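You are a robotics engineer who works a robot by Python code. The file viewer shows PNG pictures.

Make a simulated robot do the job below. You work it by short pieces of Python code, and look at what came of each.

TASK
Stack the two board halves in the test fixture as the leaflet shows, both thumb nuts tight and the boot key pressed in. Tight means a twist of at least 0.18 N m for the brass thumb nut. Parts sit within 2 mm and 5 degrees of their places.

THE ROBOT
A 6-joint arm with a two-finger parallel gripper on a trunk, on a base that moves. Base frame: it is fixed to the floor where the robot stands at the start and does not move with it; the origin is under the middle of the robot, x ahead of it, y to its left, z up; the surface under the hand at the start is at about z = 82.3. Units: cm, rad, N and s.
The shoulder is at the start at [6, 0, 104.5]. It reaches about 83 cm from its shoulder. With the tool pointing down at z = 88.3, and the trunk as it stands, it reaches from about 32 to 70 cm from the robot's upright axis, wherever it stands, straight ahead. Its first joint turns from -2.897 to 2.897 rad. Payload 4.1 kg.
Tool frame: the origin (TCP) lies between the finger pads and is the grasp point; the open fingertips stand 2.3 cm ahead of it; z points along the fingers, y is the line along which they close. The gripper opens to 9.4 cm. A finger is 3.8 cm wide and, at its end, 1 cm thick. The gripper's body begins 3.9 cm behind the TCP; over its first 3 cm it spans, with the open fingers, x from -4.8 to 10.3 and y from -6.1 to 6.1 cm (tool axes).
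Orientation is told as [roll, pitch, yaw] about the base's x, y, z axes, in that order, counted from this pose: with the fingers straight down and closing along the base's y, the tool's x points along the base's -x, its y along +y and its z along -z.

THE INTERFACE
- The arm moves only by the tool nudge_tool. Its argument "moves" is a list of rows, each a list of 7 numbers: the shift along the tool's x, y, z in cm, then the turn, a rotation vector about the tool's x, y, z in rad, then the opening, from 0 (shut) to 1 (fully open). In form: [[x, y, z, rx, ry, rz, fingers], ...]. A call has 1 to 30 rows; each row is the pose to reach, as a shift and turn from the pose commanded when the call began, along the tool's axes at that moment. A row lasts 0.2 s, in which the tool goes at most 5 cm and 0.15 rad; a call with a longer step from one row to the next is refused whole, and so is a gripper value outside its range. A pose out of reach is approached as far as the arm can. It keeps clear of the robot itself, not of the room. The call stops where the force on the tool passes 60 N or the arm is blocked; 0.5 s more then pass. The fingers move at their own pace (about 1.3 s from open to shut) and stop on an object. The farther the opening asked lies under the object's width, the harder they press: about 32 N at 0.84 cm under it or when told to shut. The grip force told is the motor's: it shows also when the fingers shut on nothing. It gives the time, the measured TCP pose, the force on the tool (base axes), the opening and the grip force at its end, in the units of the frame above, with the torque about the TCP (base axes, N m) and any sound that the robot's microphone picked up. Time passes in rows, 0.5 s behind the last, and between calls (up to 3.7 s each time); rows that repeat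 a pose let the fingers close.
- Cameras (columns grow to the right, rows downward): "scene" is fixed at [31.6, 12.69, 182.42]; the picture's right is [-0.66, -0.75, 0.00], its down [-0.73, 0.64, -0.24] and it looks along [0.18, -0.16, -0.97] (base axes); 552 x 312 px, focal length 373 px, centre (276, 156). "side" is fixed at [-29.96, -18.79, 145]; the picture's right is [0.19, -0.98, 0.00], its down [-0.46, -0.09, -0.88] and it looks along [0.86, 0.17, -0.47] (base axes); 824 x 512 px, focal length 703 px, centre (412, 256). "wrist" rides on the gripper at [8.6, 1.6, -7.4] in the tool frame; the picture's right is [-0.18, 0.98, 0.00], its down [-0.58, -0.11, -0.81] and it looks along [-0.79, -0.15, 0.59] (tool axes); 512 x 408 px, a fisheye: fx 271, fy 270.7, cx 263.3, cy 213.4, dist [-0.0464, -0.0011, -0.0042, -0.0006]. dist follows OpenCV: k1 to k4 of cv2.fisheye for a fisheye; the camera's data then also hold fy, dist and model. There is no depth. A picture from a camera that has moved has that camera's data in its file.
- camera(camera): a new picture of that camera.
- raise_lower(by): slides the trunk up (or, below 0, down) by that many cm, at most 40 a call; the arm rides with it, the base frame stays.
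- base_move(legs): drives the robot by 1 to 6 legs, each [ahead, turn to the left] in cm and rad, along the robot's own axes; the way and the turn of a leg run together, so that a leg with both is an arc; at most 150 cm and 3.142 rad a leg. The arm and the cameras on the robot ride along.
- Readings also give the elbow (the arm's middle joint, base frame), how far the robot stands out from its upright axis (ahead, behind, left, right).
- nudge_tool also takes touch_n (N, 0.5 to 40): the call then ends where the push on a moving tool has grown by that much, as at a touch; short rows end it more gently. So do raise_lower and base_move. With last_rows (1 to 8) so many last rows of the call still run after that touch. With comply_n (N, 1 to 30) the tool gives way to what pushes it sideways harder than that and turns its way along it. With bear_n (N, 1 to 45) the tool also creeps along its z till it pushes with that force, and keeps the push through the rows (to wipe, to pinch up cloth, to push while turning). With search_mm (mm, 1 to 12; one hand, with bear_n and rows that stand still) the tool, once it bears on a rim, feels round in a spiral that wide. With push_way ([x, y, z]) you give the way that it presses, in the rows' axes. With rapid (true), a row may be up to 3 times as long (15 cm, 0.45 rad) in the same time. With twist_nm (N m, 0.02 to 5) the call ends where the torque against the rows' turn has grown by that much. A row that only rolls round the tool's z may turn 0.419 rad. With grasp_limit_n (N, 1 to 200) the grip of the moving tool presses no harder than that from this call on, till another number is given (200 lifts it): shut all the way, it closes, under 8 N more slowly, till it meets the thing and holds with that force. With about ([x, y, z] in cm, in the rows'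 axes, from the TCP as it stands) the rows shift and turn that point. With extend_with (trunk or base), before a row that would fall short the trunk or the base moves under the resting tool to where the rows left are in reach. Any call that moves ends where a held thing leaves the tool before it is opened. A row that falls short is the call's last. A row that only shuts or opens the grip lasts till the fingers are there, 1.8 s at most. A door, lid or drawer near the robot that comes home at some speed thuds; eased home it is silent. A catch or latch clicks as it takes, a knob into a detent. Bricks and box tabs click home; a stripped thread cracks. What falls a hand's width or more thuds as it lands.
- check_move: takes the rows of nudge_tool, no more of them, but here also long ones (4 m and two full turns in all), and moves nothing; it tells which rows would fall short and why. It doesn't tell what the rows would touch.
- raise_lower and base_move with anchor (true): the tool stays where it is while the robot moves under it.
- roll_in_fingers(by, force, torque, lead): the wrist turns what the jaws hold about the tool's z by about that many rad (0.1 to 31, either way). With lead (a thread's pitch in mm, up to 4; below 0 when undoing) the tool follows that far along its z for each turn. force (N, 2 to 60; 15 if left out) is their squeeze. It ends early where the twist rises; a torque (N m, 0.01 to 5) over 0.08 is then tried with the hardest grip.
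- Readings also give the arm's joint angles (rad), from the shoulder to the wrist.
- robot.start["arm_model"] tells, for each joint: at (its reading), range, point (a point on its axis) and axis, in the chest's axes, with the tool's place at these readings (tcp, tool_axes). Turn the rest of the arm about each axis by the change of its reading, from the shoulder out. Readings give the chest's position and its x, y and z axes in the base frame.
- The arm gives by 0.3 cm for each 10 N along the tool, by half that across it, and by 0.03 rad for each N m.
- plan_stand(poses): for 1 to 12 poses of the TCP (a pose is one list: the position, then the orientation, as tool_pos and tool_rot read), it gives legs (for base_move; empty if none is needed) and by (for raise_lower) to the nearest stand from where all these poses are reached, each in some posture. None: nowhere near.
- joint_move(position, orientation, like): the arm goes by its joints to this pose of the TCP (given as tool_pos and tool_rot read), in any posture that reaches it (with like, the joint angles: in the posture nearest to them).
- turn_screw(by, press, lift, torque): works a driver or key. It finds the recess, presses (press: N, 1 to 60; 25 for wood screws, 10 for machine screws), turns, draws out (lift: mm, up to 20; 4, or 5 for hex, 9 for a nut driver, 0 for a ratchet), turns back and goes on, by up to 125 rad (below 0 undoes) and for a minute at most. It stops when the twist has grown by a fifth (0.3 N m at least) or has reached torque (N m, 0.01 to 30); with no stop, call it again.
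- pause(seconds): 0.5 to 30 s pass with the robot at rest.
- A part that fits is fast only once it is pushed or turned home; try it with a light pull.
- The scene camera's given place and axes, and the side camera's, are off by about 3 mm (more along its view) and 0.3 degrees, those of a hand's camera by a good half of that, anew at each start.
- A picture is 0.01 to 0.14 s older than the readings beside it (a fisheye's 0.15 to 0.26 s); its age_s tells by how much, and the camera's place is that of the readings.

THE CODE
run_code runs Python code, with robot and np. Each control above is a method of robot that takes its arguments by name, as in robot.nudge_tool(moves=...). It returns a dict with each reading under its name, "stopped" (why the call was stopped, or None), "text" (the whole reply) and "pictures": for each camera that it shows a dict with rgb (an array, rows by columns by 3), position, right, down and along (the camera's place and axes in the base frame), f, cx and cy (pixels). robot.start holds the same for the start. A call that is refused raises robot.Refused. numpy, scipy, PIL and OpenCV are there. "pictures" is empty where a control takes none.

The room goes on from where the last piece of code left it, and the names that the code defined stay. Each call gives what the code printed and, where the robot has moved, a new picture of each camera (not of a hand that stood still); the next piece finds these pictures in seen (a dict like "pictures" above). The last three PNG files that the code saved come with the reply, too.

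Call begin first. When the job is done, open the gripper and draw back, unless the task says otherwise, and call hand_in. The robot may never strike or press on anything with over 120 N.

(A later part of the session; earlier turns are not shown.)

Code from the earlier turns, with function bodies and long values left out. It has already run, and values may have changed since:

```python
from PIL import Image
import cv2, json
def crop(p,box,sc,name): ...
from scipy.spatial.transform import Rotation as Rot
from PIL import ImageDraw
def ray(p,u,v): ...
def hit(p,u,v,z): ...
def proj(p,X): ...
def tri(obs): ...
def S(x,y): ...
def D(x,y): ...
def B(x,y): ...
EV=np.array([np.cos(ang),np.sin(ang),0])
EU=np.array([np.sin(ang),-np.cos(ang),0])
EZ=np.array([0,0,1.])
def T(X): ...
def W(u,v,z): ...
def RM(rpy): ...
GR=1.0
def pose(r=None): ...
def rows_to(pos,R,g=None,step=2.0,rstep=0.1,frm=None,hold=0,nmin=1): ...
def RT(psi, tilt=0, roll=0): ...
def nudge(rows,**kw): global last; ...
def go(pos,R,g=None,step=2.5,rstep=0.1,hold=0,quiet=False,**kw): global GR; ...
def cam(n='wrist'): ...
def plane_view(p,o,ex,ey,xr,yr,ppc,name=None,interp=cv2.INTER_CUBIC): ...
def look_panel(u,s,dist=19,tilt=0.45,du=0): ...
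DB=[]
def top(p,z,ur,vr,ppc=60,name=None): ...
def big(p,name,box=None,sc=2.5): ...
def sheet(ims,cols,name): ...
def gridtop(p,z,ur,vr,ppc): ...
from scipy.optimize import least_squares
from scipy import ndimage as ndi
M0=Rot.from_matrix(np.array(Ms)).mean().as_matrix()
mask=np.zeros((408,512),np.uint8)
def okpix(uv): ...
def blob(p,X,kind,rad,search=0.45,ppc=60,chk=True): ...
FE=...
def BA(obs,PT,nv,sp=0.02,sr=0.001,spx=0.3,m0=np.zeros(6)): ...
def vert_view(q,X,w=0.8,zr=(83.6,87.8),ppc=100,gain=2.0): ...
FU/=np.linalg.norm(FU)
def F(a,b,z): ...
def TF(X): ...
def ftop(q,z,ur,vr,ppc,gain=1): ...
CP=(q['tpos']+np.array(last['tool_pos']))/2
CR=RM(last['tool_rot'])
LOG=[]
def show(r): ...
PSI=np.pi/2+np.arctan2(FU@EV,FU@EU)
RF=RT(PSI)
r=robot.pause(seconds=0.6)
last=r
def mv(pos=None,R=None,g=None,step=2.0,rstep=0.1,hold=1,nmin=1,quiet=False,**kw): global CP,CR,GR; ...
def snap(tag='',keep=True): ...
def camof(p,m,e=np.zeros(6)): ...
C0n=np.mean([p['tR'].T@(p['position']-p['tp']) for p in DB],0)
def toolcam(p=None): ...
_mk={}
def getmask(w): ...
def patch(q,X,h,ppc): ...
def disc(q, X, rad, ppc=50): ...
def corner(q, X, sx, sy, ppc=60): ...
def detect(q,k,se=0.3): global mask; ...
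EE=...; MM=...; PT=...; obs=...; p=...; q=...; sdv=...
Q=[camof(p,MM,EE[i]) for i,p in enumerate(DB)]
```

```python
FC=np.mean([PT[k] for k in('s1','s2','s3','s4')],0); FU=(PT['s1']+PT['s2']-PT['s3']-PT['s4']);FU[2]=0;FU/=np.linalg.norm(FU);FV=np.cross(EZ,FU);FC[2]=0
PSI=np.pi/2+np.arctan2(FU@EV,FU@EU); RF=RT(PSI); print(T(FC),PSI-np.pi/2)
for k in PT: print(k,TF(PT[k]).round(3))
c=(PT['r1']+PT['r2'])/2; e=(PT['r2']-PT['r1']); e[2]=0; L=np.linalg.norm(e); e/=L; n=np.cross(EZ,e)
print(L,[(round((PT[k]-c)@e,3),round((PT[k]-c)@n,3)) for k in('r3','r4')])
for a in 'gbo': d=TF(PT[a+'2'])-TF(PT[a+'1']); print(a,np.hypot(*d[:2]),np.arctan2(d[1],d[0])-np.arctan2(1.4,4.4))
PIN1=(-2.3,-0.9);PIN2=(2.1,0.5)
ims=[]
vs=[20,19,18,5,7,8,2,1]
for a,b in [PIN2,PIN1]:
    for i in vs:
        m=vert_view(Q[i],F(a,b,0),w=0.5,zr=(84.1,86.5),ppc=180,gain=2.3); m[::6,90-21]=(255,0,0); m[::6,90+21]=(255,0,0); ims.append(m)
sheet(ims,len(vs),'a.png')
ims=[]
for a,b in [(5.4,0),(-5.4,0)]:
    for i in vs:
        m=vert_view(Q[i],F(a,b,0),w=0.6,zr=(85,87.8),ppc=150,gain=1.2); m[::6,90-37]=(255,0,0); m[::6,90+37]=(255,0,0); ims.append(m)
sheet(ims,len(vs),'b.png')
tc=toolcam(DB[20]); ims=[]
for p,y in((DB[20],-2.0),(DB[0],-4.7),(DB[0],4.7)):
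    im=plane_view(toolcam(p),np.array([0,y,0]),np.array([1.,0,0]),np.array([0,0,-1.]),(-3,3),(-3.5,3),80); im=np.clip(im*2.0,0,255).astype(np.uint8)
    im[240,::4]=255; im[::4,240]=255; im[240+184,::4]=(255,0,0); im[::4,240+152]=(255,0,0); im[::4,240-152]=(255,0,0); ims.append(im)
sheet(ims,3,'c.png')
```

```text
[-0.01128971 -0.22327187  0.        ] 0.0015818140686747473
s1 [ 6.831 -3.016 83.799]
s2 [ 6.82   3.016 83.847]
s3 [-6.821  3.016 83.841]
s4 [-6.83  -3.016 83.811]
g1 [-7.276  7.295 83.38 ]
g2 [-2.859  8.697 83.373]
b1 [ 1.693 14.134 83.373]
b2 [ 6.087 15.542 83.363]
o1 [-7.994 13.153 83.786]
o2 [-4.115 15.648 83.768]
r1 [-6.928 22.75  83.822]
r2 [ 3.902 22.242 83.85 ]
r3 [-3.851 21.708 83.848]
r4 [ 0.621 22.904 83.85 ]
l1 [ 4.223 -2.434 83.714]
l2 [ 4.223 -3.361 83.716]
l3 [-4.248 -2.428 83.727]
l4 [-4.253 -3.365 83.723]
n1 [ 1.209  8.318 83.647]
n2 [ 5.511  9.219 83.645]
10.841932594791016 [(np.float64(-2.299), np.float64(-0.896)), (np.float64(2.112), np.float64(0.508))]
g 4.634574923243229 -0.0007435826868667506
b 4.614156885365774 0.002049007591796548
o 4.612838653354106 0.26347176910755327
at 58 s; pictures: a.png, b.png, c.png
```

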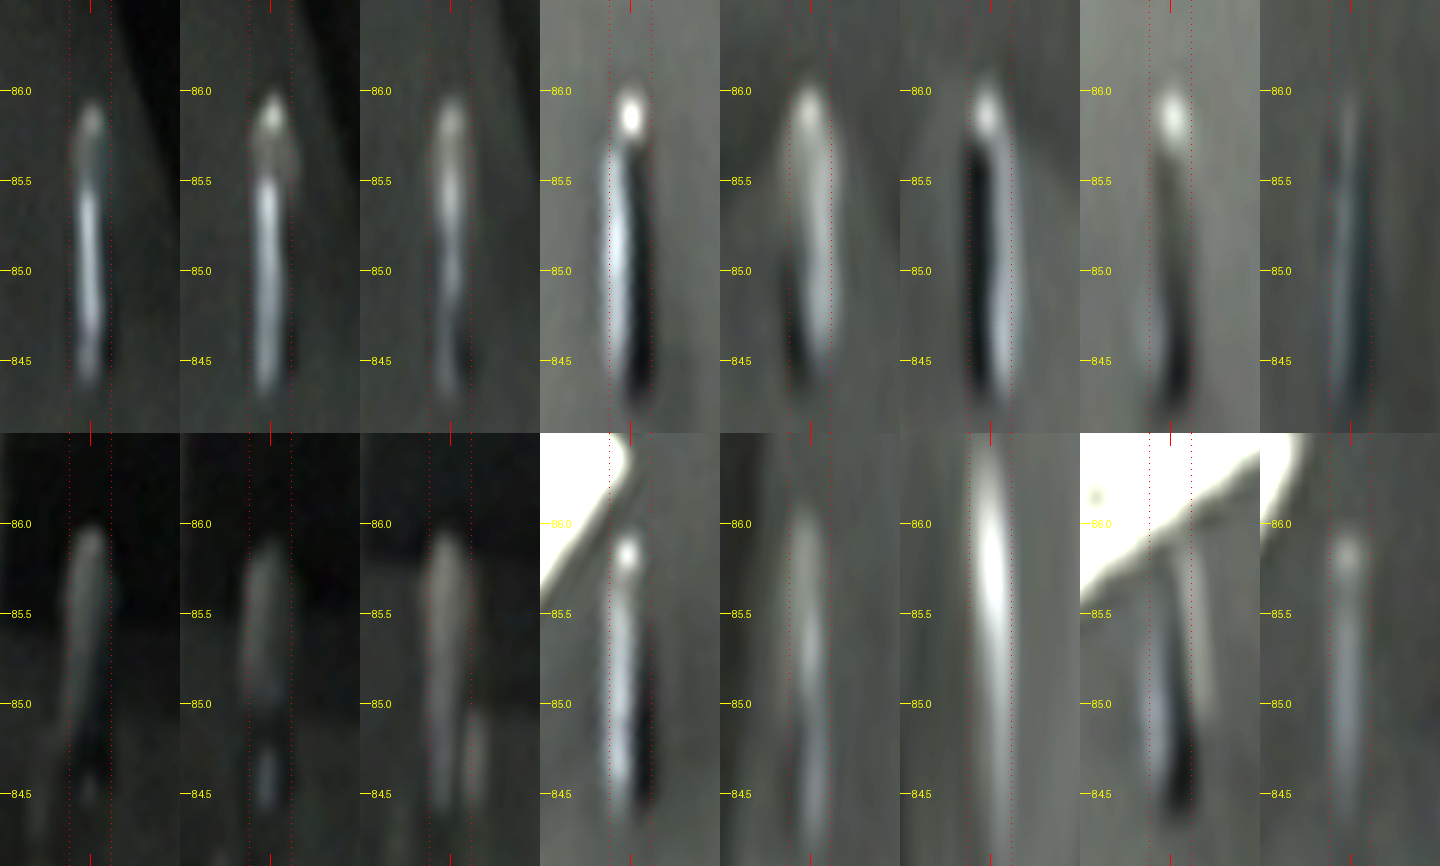

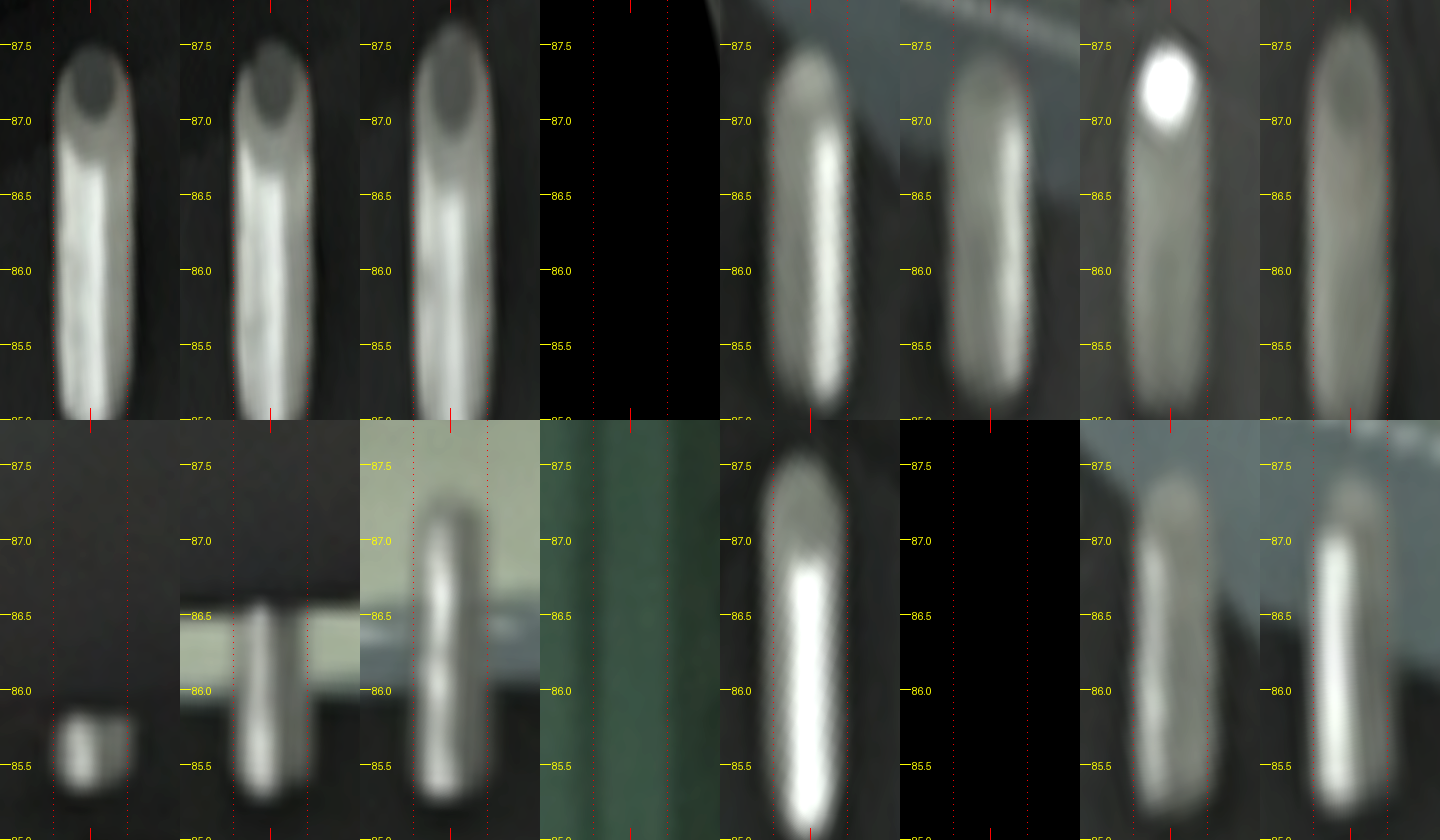

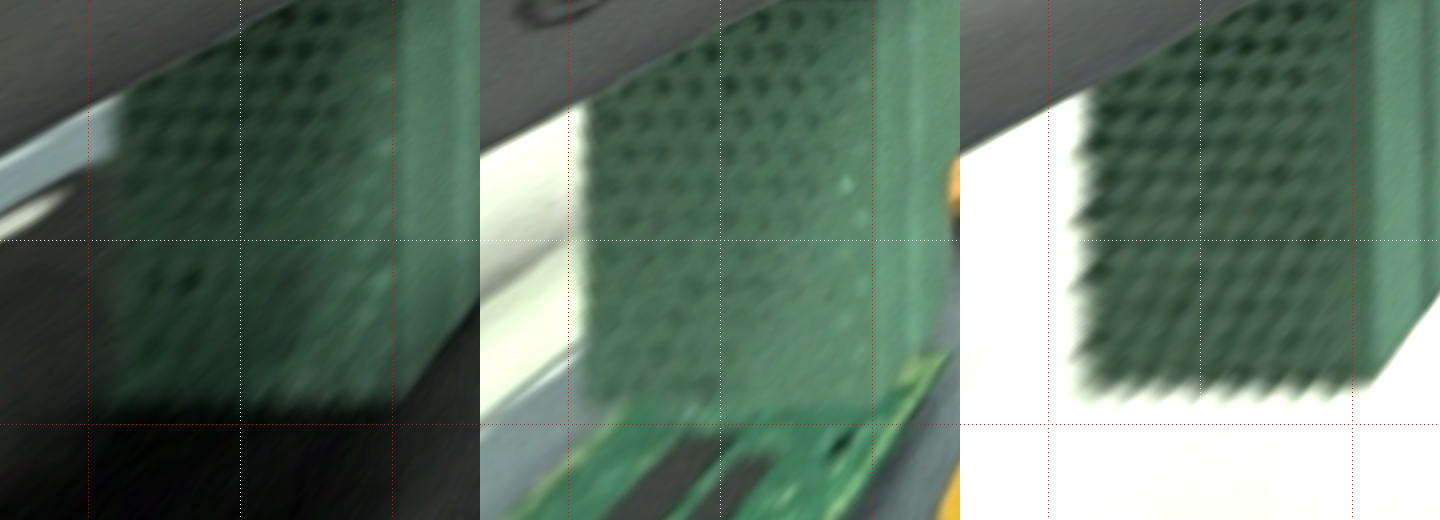

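```python
ACTIVE=set(FE)
def loc(p,verbose=True,keys=None):
    e=np.zeros(6)
    for se in(0.35,0.2):
        q=camof(p,MM,e); ob=[]
        for k in (keys or ACTIVE):
            b=detect(q,k,se)
            if b: ob.append((k,b[0]))
        X=np.array([PT[k] for k,_ in ob]); uv=np.array([b for _,b in ob])
        f=lambda e:np.r_[((proj(camof(p,MM,e),X)-uv)/0.18).ravel(),e/np.r_[[.06]*3,[.0009]*3]]
        s=least_squares(f,e,loss='soft_l1',f_scale=1.5,x_scale='jac'); e=s.x
    q=camof(p,MM,e); sdv=np.sqrt(np.diag(np.linalg.inv(s.jac.T@s.jac)))
    rr=np.linalg.norm(proj(q,X)-uv,axis=1)
    if verbose: print(' loc',TF(q['tpos']).round(3),'rot',(Rot.from_matrix(q['Rt']@RF.T).as_rotvec()@np.stack([FU,FV,EZ],1)).round(4),'sd',sdv[:3].round(3),'res',{k:round(float(x),2) for (k,_),x in zip(ob,rr)})
    return q
def sync(tag='',**kw):
    global CP,CR
    q=loc(snap(tag),**kw); CP=q['tpos'].copy(); CR=q['Rt'].copy(); return q
def RZ(a): return Rot.from_euler('z',a).as_matrix()@RF
mv(F(0,0,91),RF,g=4.5/9.4,quiet=True)
mv(F(-4.97,8.195,90),RF,quiet=True)
mv(F(-4.97,8.195,86.6),RF,hold=2)
q=sync('g_hover'); big(q,'a.png')
```

```text
t 61.7 F-frame [-4.77  8.12 86.6 ] rot [0.002, 0.0, 0.792] F [0.2, 0.6, 0.0] M [0.0, 0.0, 0.01] w 4.55 gf 0.0 ['mean force: [-0.05, -0.16, -0.11]']
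 loc [-4.895  8.29  86.595] rot [-0.0014 -0.0003 -0.0029] sd [0.006 0.006 0.006] res {'l3': 0.12, 'n1': 0.29, 'r4': 0.1, 'o2': 0.09, 'r3': 0.11, 'l4': 0.13, 'g2': 0.21, 'b1': 0.24, 'g1': 0.17, 'r1': 0.35, 's4': 0.8}
at 62 s; pictures: scene, wrist, side, a.png
```

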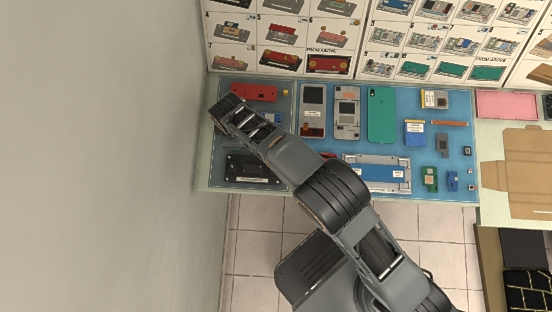

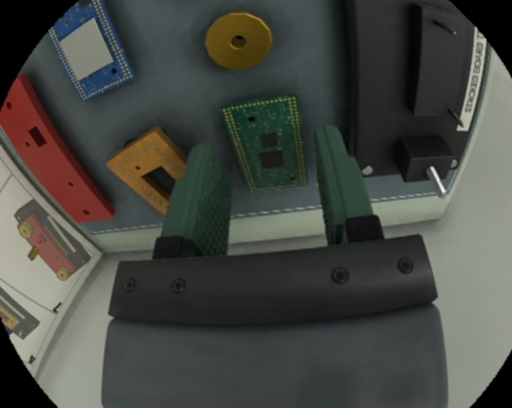

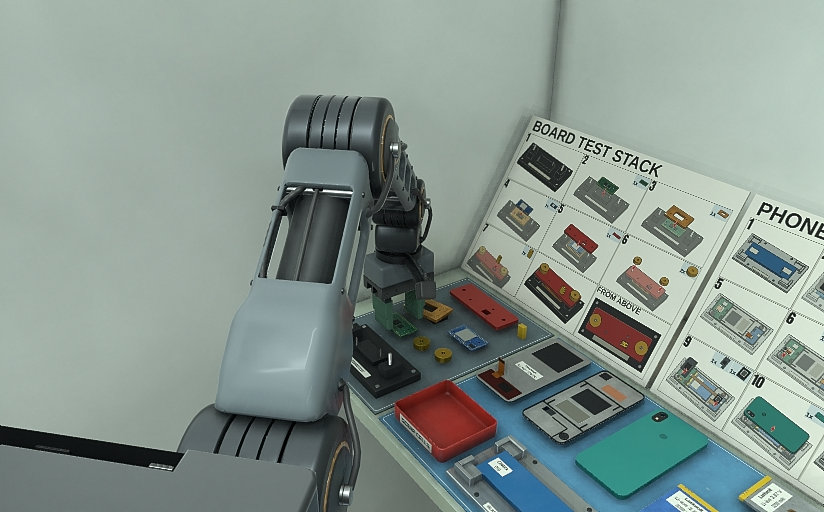

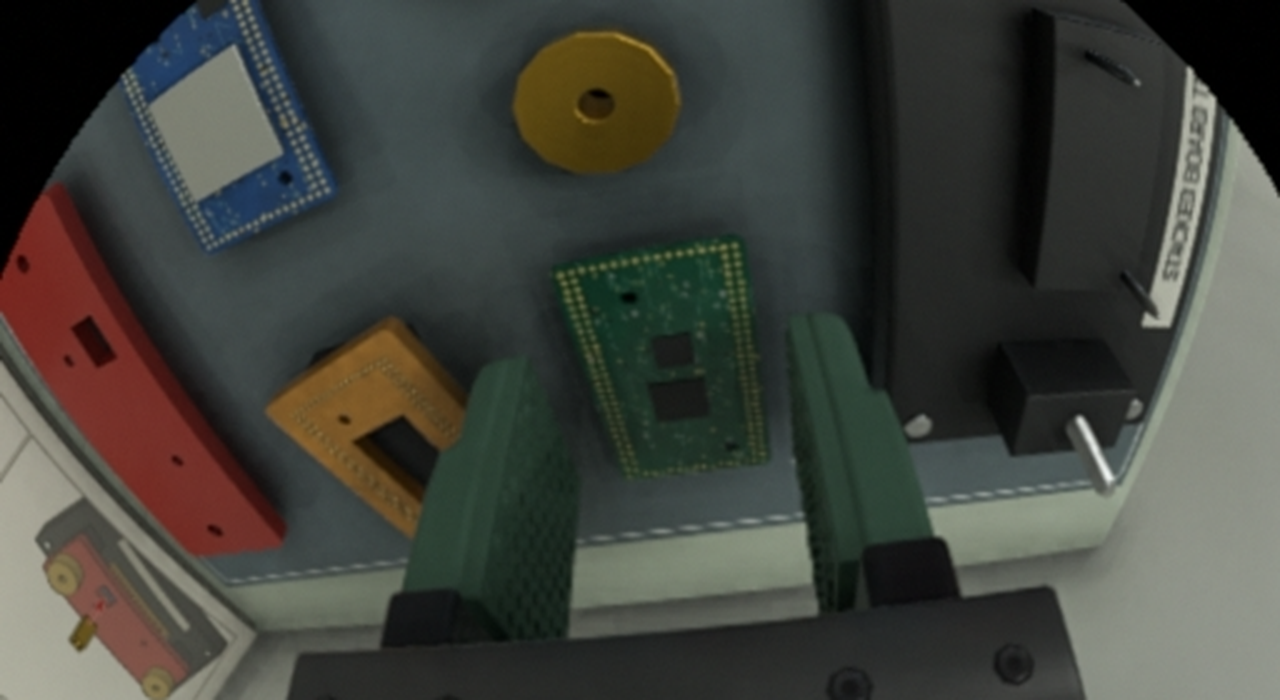

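```python
mv(F(-4.97,8.195,85.15),RF,step=0.3,touch_n=4)
q=sync('g_low')
def holes_tool(q,Xs,rad=0.14,se=0.35):
    global mask
    mask=getmask(q['w']); out=[]
    for X in Xs:
        b=blob(q,X,'dark',rad,se,chk=False)
        out.append(None if b is None else b[0])
    return out
G_pre=[q['Rt'].T@(PT[k]-q['tpos']) for k in('g1','g2')]; print(np.round(G_pre,3))
mv(g=0,hold=3,grasp_limit_n=12)
ACTIVE-={'g1','g2'}
q=sync('g_grip'); big(q,'a.png')
uv=holes_tool(q,[PT['g1'],PT['g2']]); print([ (q['Rt'].T@(hit(q,*u,83.375)-q['tpos'])).round(3) for u in uv])
```

```text
t 63.0 F-frame [-4.95  8.14 85.28] rot [0.002, 0.0, 0.792] F [0.1, -0.1, 0.0] M [0.01, 0.03, 0.01] w 4.55 gf 0.1 []
 loc [-4.975  8.188 85.334] rot [-0.0009 -0.0002 -0.002 ] sd [0.006 0.006 0.006] res {'l3': 0.07, 'n1': 0.63, 'r4': 0.07, 'o2': 0.2, 'r3': 0.12, 'l4': 0.1, 'g2': 0.42, 'b1': 0.25, 'g1': 0.44, 'r1': 0.19, 's4': 4.44}
[[-2.299  0.896  1.954]
 [ 2.115 -0.515  1.961]]
t 65.3 F-frame [-4.98  8.13 85.27] rot [0.001, 0.0, 0.792] F [0.3, -0.3, 0.4] M [0.0, -0.01, 0.05] w 3.55 gf 9.4 ['mean force: [0.15, 0.0, 0.23]']
 loc [-5.023  8.189 85.198] rot [-0.0004  0.0002 -0.0018] sd [0.005 0.005 0.006] res {'l3': 0.12, 'n1': 0.24, 'r4': 0.18, 'o2': 0.22, 'r3': 0.1, 'l4': 0.11, 's3': 0.22, 'b1': 0.14, 'r1': 0.21}
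[array([-2.277,  0.914,  1.824]), array([ 2.163, -0.459,  1.823])]
at 65 s; pictures: scene, wrist, side, a.png
```

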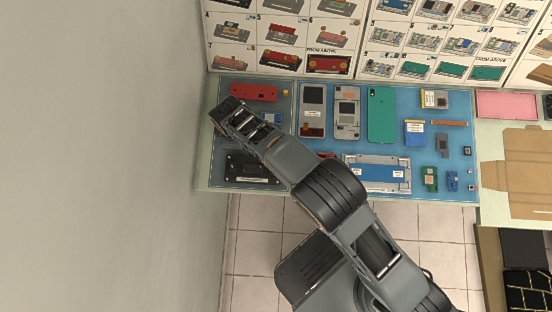

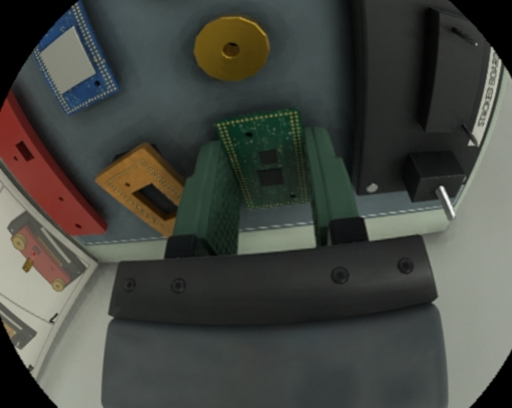

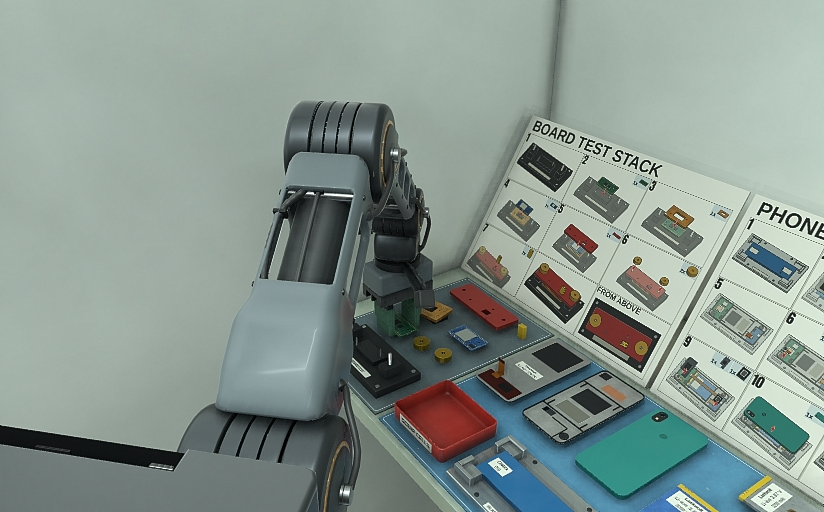

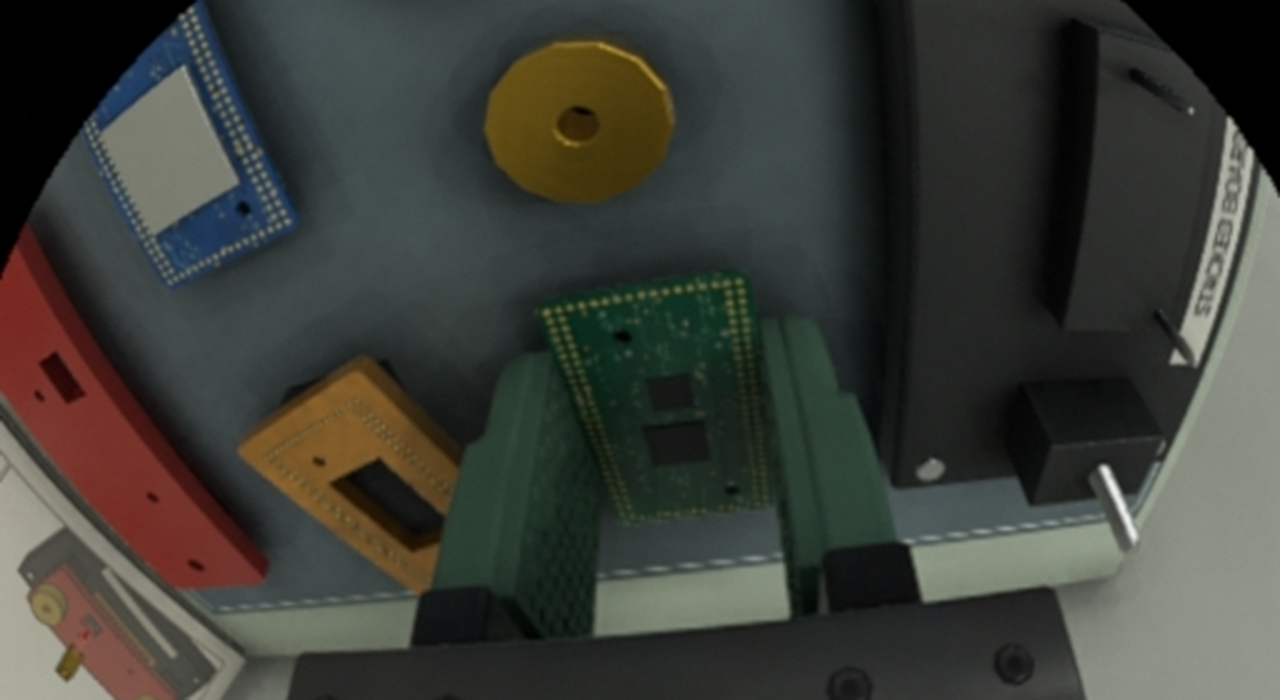

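```python
def wait(s=0.5,quiet=True):
    global last
    last=robot.pause(seconds=s)
    if not quiet: show(last)
    return last
def sync(tag='',**kw):
    global CP,CR
    wait(0.5); q=loc(snap(tag),**kw); CP=q['tpos'].copy(); CR=q['Rt'].copy(); return q
def tool_top(p,z,xr=(-4,4),yr=(-2.5,2.5),ppc=150,gain=1.5,marks=()):
    # seen from above: right = tool x, up = -tool y
    im=plane_view(toolcam(p),np.array([0,0,z]),np.array([1.,0,0]),np.array([0,-1.,0]),xr,yr,ppc)
    im=Image.fromarray(np.clip(im*float(gain),0,255).astype(np.uint8)); d=ImageDraw.Draw(im)
    for x,y,r in marks:
        a,b=(x-xr[0])*ppc,(yr[1]+y)*ppc; d.ellipse([a-r*ppc,b-r*ppc,a+r*ppc,b+r*ppc],outline='red')
    for x in range(int(np.ceil(xr[0])),int(xr[1])+1): d.line([(x-xr[0])*ppc,0,(x-xr[0])*ppc,10],fill='yellow'); d.text(((x-xr[0])*ppc+2,10),str(x),fill='yellow')
    for y in range(int(np.ceil(yr[0])),int(yr[1])+1): d.line([0,(yr[1]-y)*ppc,10,(yr[1]-y)*ppc],fill='yellow'); d.text((12,(yr[1]-y)*ppc-5),str(y),fill='yellow')
    return np.array(im)
qg=q
mv(CP+[0,0,1.0],step=0.3,quiet=True)
mv(F(-4.97,8.195,90.5),RF,quiet=True)
mv(F(0,0,90.5),RF,quiet=True)
mv(F(0,0,88.6),RF)
q=sync('g_over'); big(q,'a.png')
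mk=[(-2.277,0.914,.2),(2.163,-0.459,.2)]
sheet([tool_top(qg,1.824,marks=mk),tool_top(q,1.824,marks=mk)],1,'b.png')
```

```text
t 70.1 F-frame [ 0.02 -0.1  88.61] rot [0.001, 0.0, 0.796] F [-0.4, 0.2, 0.5] M [0.0, 0.02, 0.03] w 3.55 gf 9.4 []
 loc [ 0.065 -0.067 88.646] rot [0.0006 0.0016 0.0037] sd [0.008 0.007 0.013] res {'n1': 0.05, 'l1': 0.02, 's2': 0.12, 'b1': 0.0, 'n2': 0.03, 'l2': 0.09, 'b2': 0.14}
at 71 s; pictures: scene, wrist, side, a.png, b.png
```

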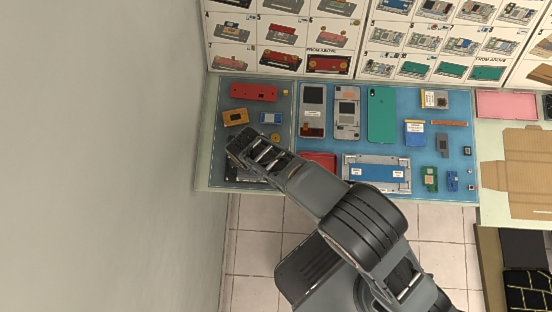

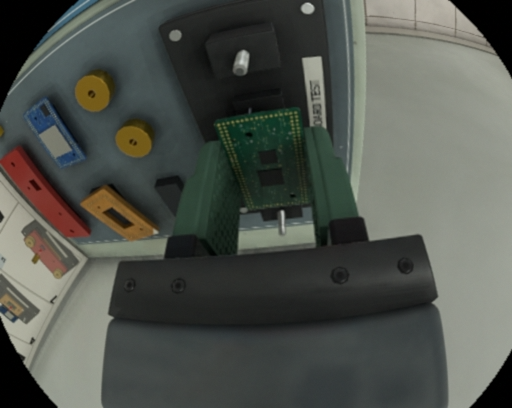

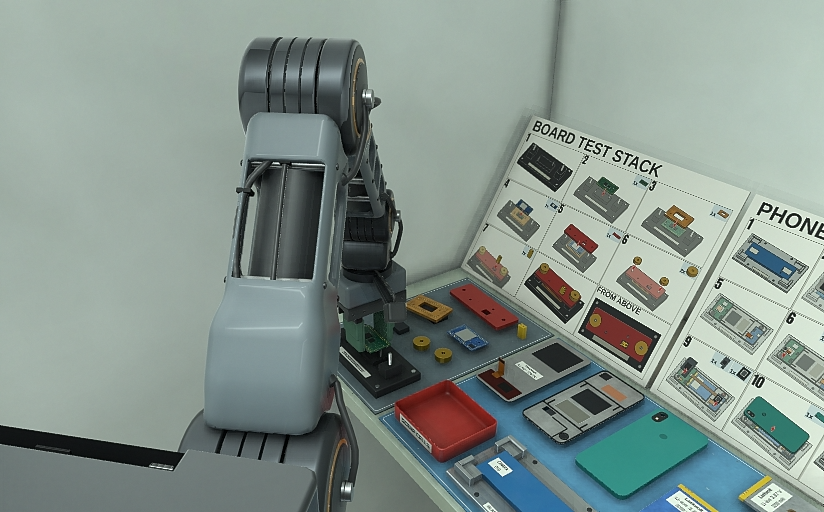

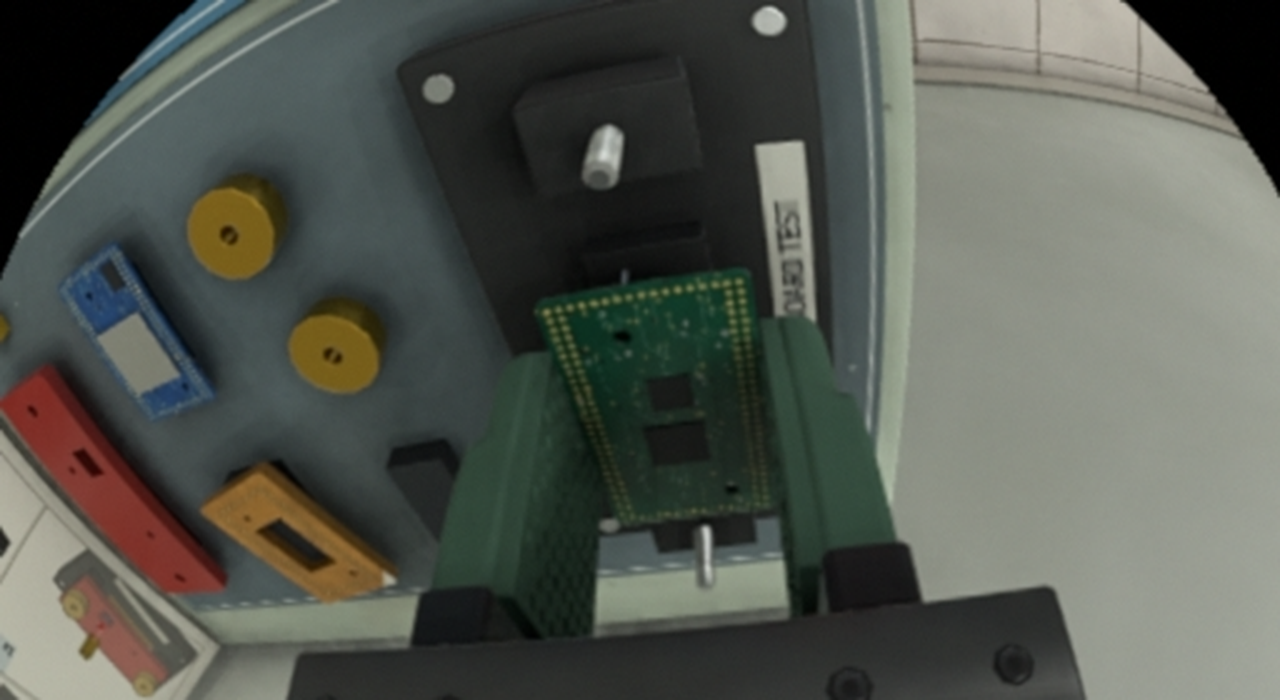

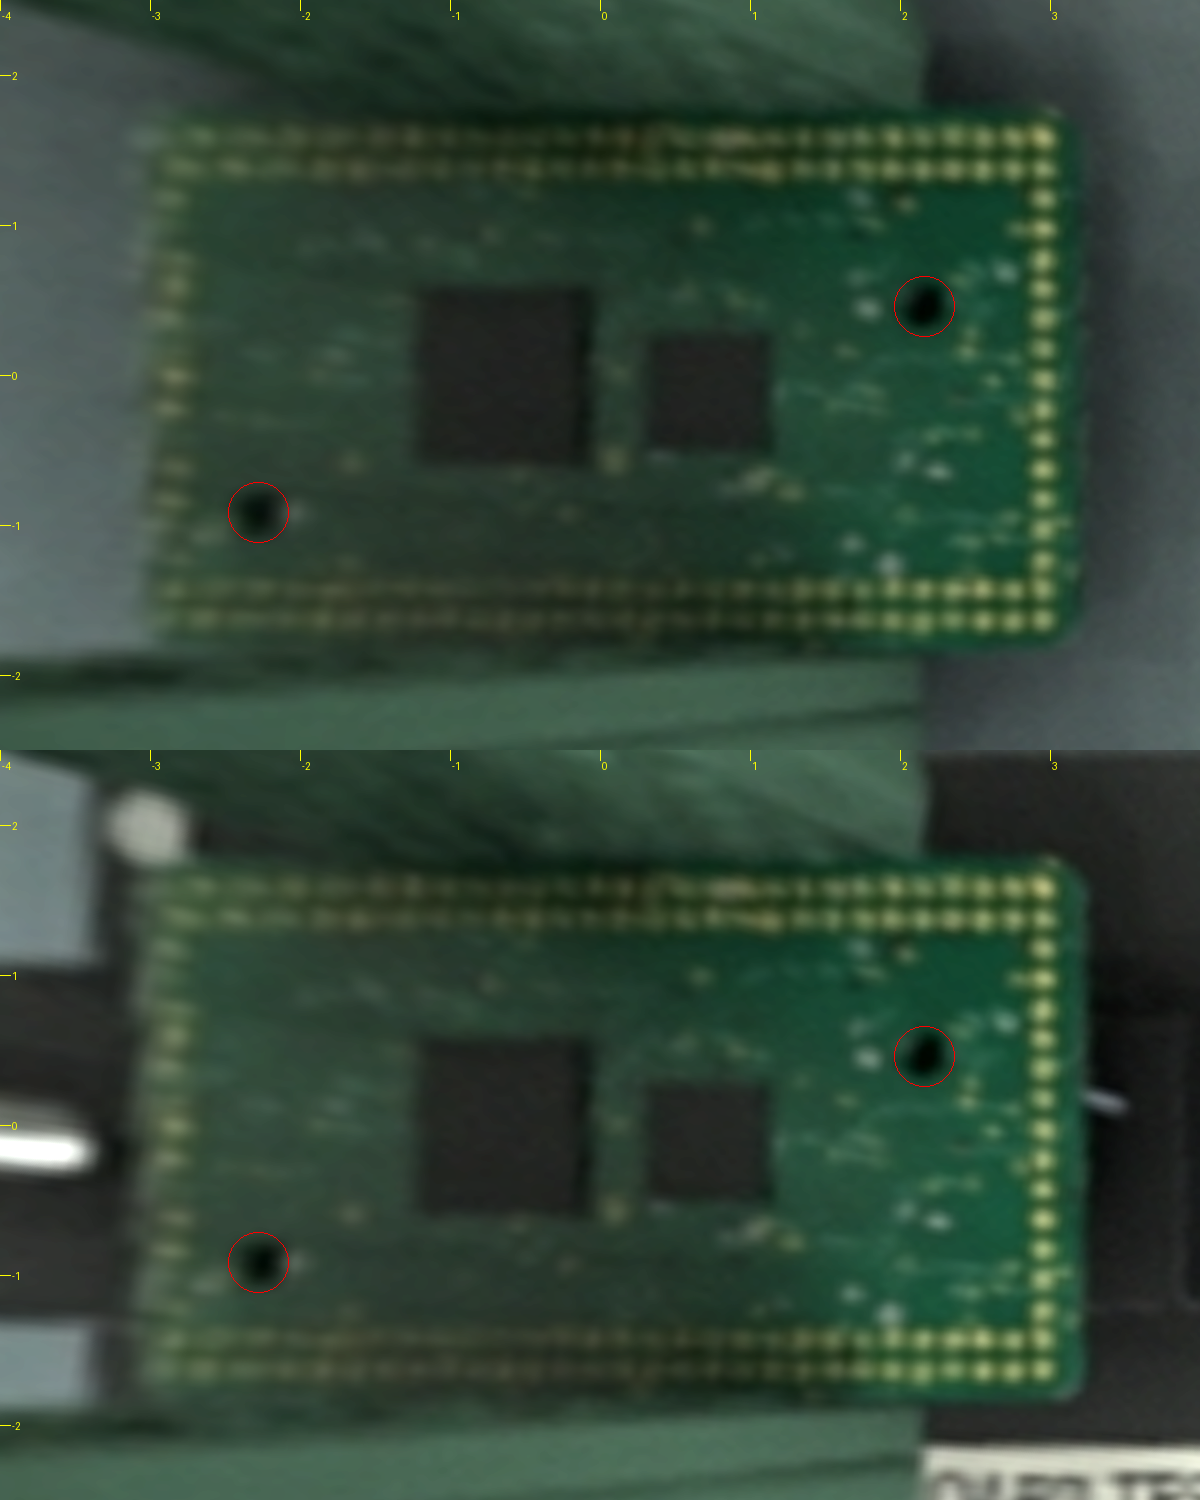

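```python
def servo(pos,R,tol=0.015,rtol=0.003,n=6,tag='',**kw):
    for i in range(n):
        mv(pos,R,step=0.5,quiet=True); q=sync(tag,verbose=False,**kw)
        d=TF(CP)-TF(pos); a=Rot.from_matrix(CR@R.T).as_rotvec()
        print(' err',d.round(3),a.round(4),last['mean force'] if 'mean force' in last else '')
        if np.hypot(*d[:2])<tol and abs(a[2])<rtol and abs(d[2])<0.08: break
    return q
tgt=lambda z:F(-0.045,0.025,z)
q=servo(tgt(88.05),RF,tag='g_al'); loc(DB[-1]); big(q,'a.png')
```

```text
err [ 0.028 -0.04  -0.007] [ 0.     -0.0019  0.0035] [-0.04, -0.4, -0.36]
 err [ 0.     0.065 -0.038] [ 0.     -0.0023 -0.0049] [0.18, 0.08, 0.1]
 err [-0.002 -0.049  0.033] [-0.     -0.0021  0.0003] [0.07, 0.33, -0.19]
 err [-0.014  0.052  0.011] [-0.0002 -0.0024  0.0004] [-0.19, -0.43, -0.31]
 err [-0.007 -0.007 -0.089] [-0.0017  0.0065 -0.0002] [-0.11, -0.13, -0.12]
 err [-0.002 -0.005  0.071] [ 0.0056  0.0002 -0.0004] [0.37, 0.27, 0.45]
 loc [-0.047  0.02  88.121] rot [-0.0041  0.0038 -0.0004] sd [0.007 0.006 0.012] res {'n1': 0.03, 'l1': 0.02, 's2': 0.04, 'b1': 0.17, 'n2': 0.03, 'l2': 0.02, 'b2': 0.08}
at 78 s; pictures: scene, wrist, side, a.png
```

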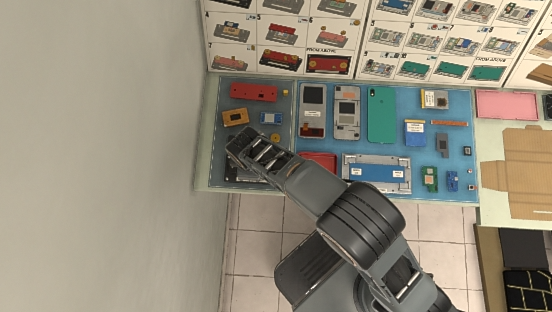

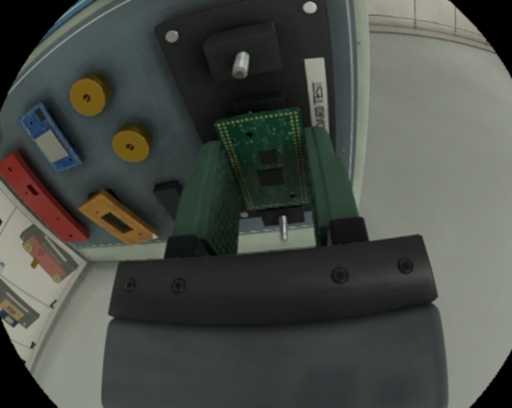

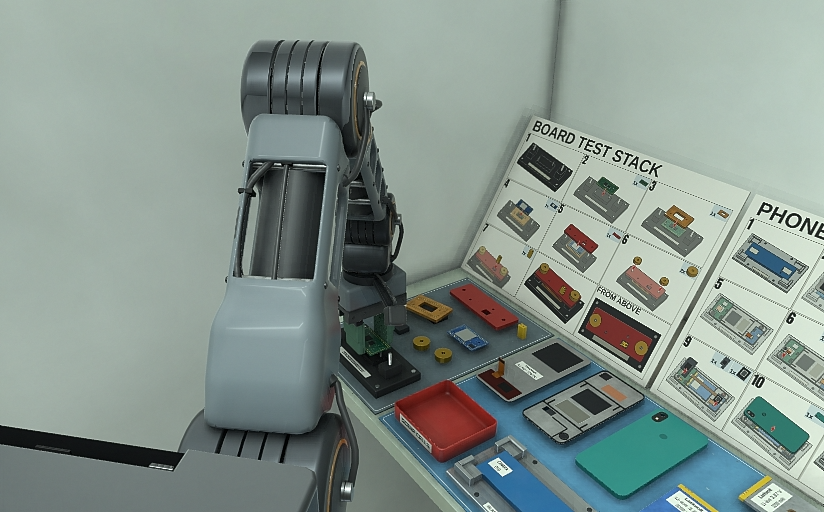

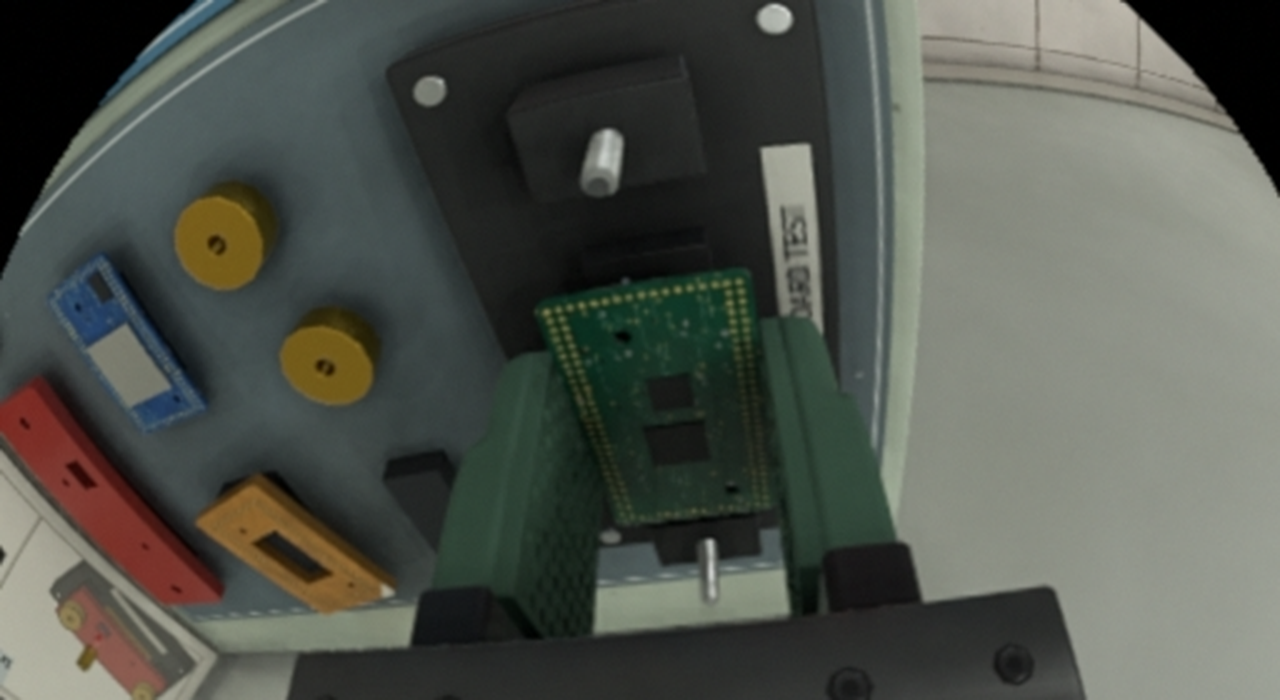

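```python
def down(dz,touch=2.5,step=0.06,tag='',look=True,**kw):
    r=mv(CP-[0,0,dz],step=step,hold=0,touch_n=touch,quiet=True,**kw)
    w=wait(0.6); print('stop:',(r['stopped'] or '')[:30],'F',np.round(np.array(w['mean force'])@np.stack([FU,FV,EZ],1),2),'M',w['ft_torque'],'w',w['grip_width'],[l for l in (r['text']+'\n'+w['text']).split('\n') if 'sound' in l or 'hear' in l])
    if look: return loc(snap(tag))
q=down(0.6); big(q,'a.png',(180,60,360,240),5)
```

```text
stop:  F [ 0.11  0.02 -0.18] M [-0.01, -0.04, 0.04] w 3.55 []
 loc [-0.028 -0.003 87.502] rot [-0.0026  0.0027 -0.0007] sd [0.007 0.006 0.011] res {'n1': 0.03, 'l1': 0.03, 's2': 0.07, 'b1': 0.09, 'n2': 0.05, 'l2': 0.03, 'b2': 0.04}
at 81 s; pictures: scene, wrist, side, a.png
```

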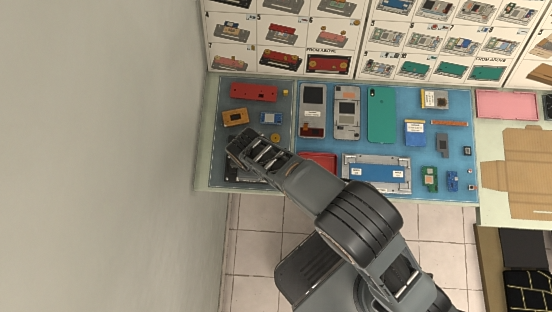

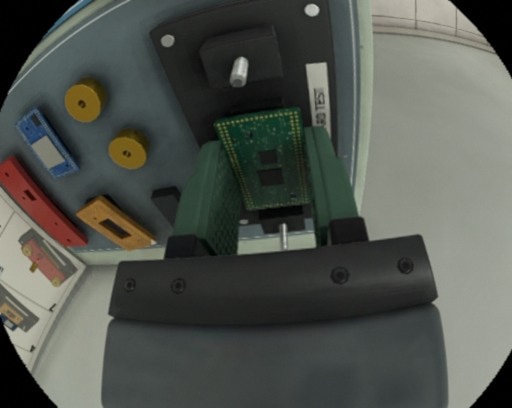

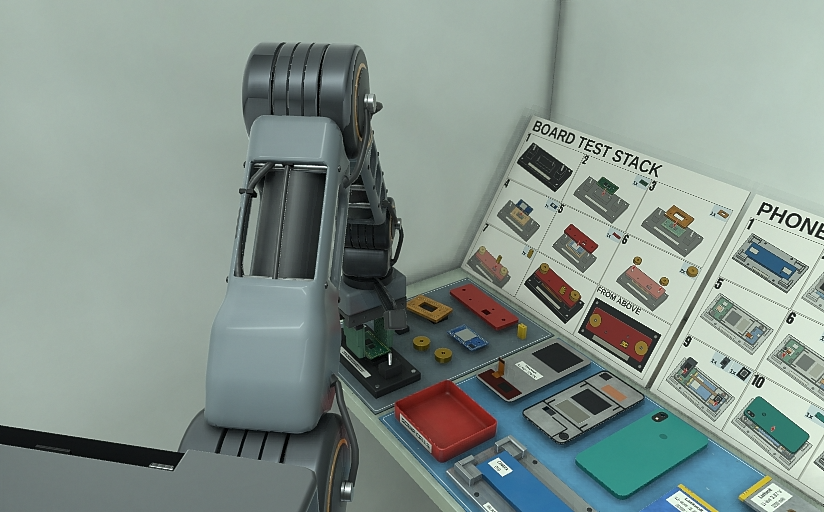

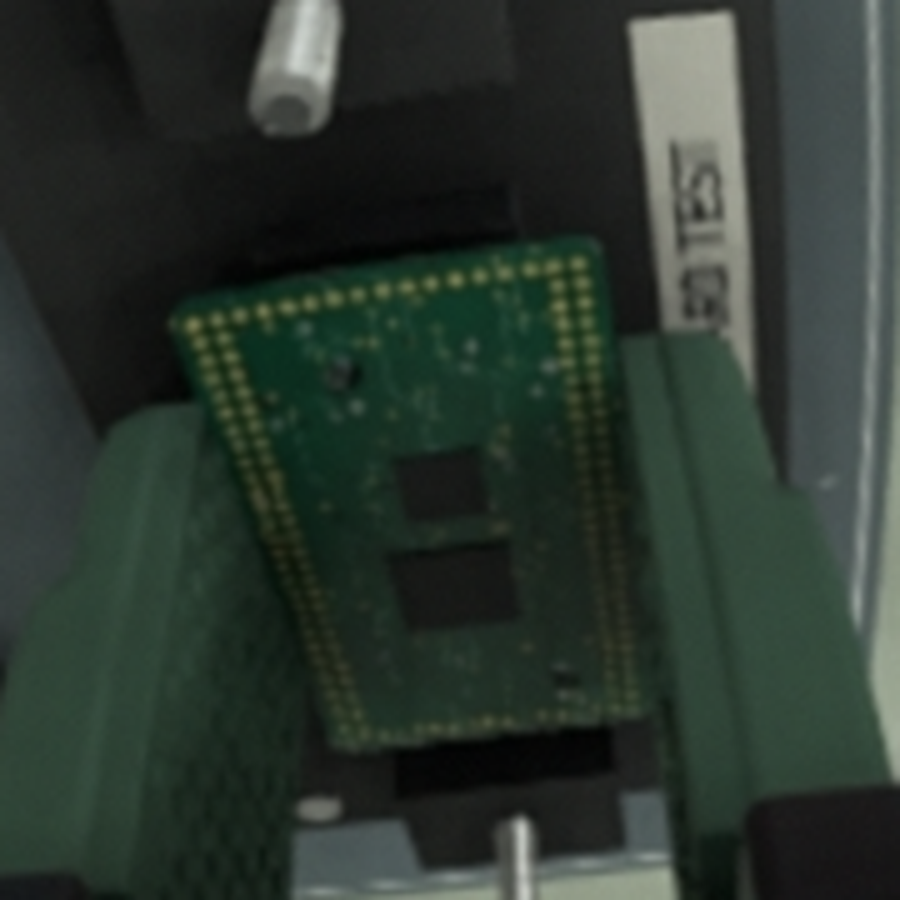

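```python
q=down(0.7); big(q,'a.png',(180,60,360,240),5)
if abs(last['mean force'][2])<1.5: q=down(0.7,step=0.05); big(q,'b.png',(180,60,360,240),5)
```

```text
stop:  F [ 0.2  -0.04 -0.3 ] M [0.02, 0.0, 0.01] w 3.55 []
 loc [-0.055 -0.    86.807] rot [-0.0028  0.0027 -0.0002] sd [0.005 0.005 0.01 ] res {'n1': 0.02, 'o2': 0.15, 'l1': 0.12, 's2': 0.13, 'b1': 0.09, 'n2': 0.06, 'l2': 0.12, 'b2': 0.1, 's1': 0.08}
stop: stopped in row 8: the force on F [ 0.01 -0.18  0.27] M [0.01, 0.0, 0.02] w 3.55 []
 loc [ 0.018 -0.004 86.508] rot [-0.0022  0.0019  0.0003] sd [0.005 0.005 0.01 ] res {'n1': 0.07, 'o2': 0.21, 'l1': 0.02, 's2': 0.02, 'b1': 0.13, 'n2': 0.04, 'l2': 0.1, 'b2': 0.0, 's1': 0.07}
at 87 s; pictures: scene, wrist, side, a.png, b.png
```

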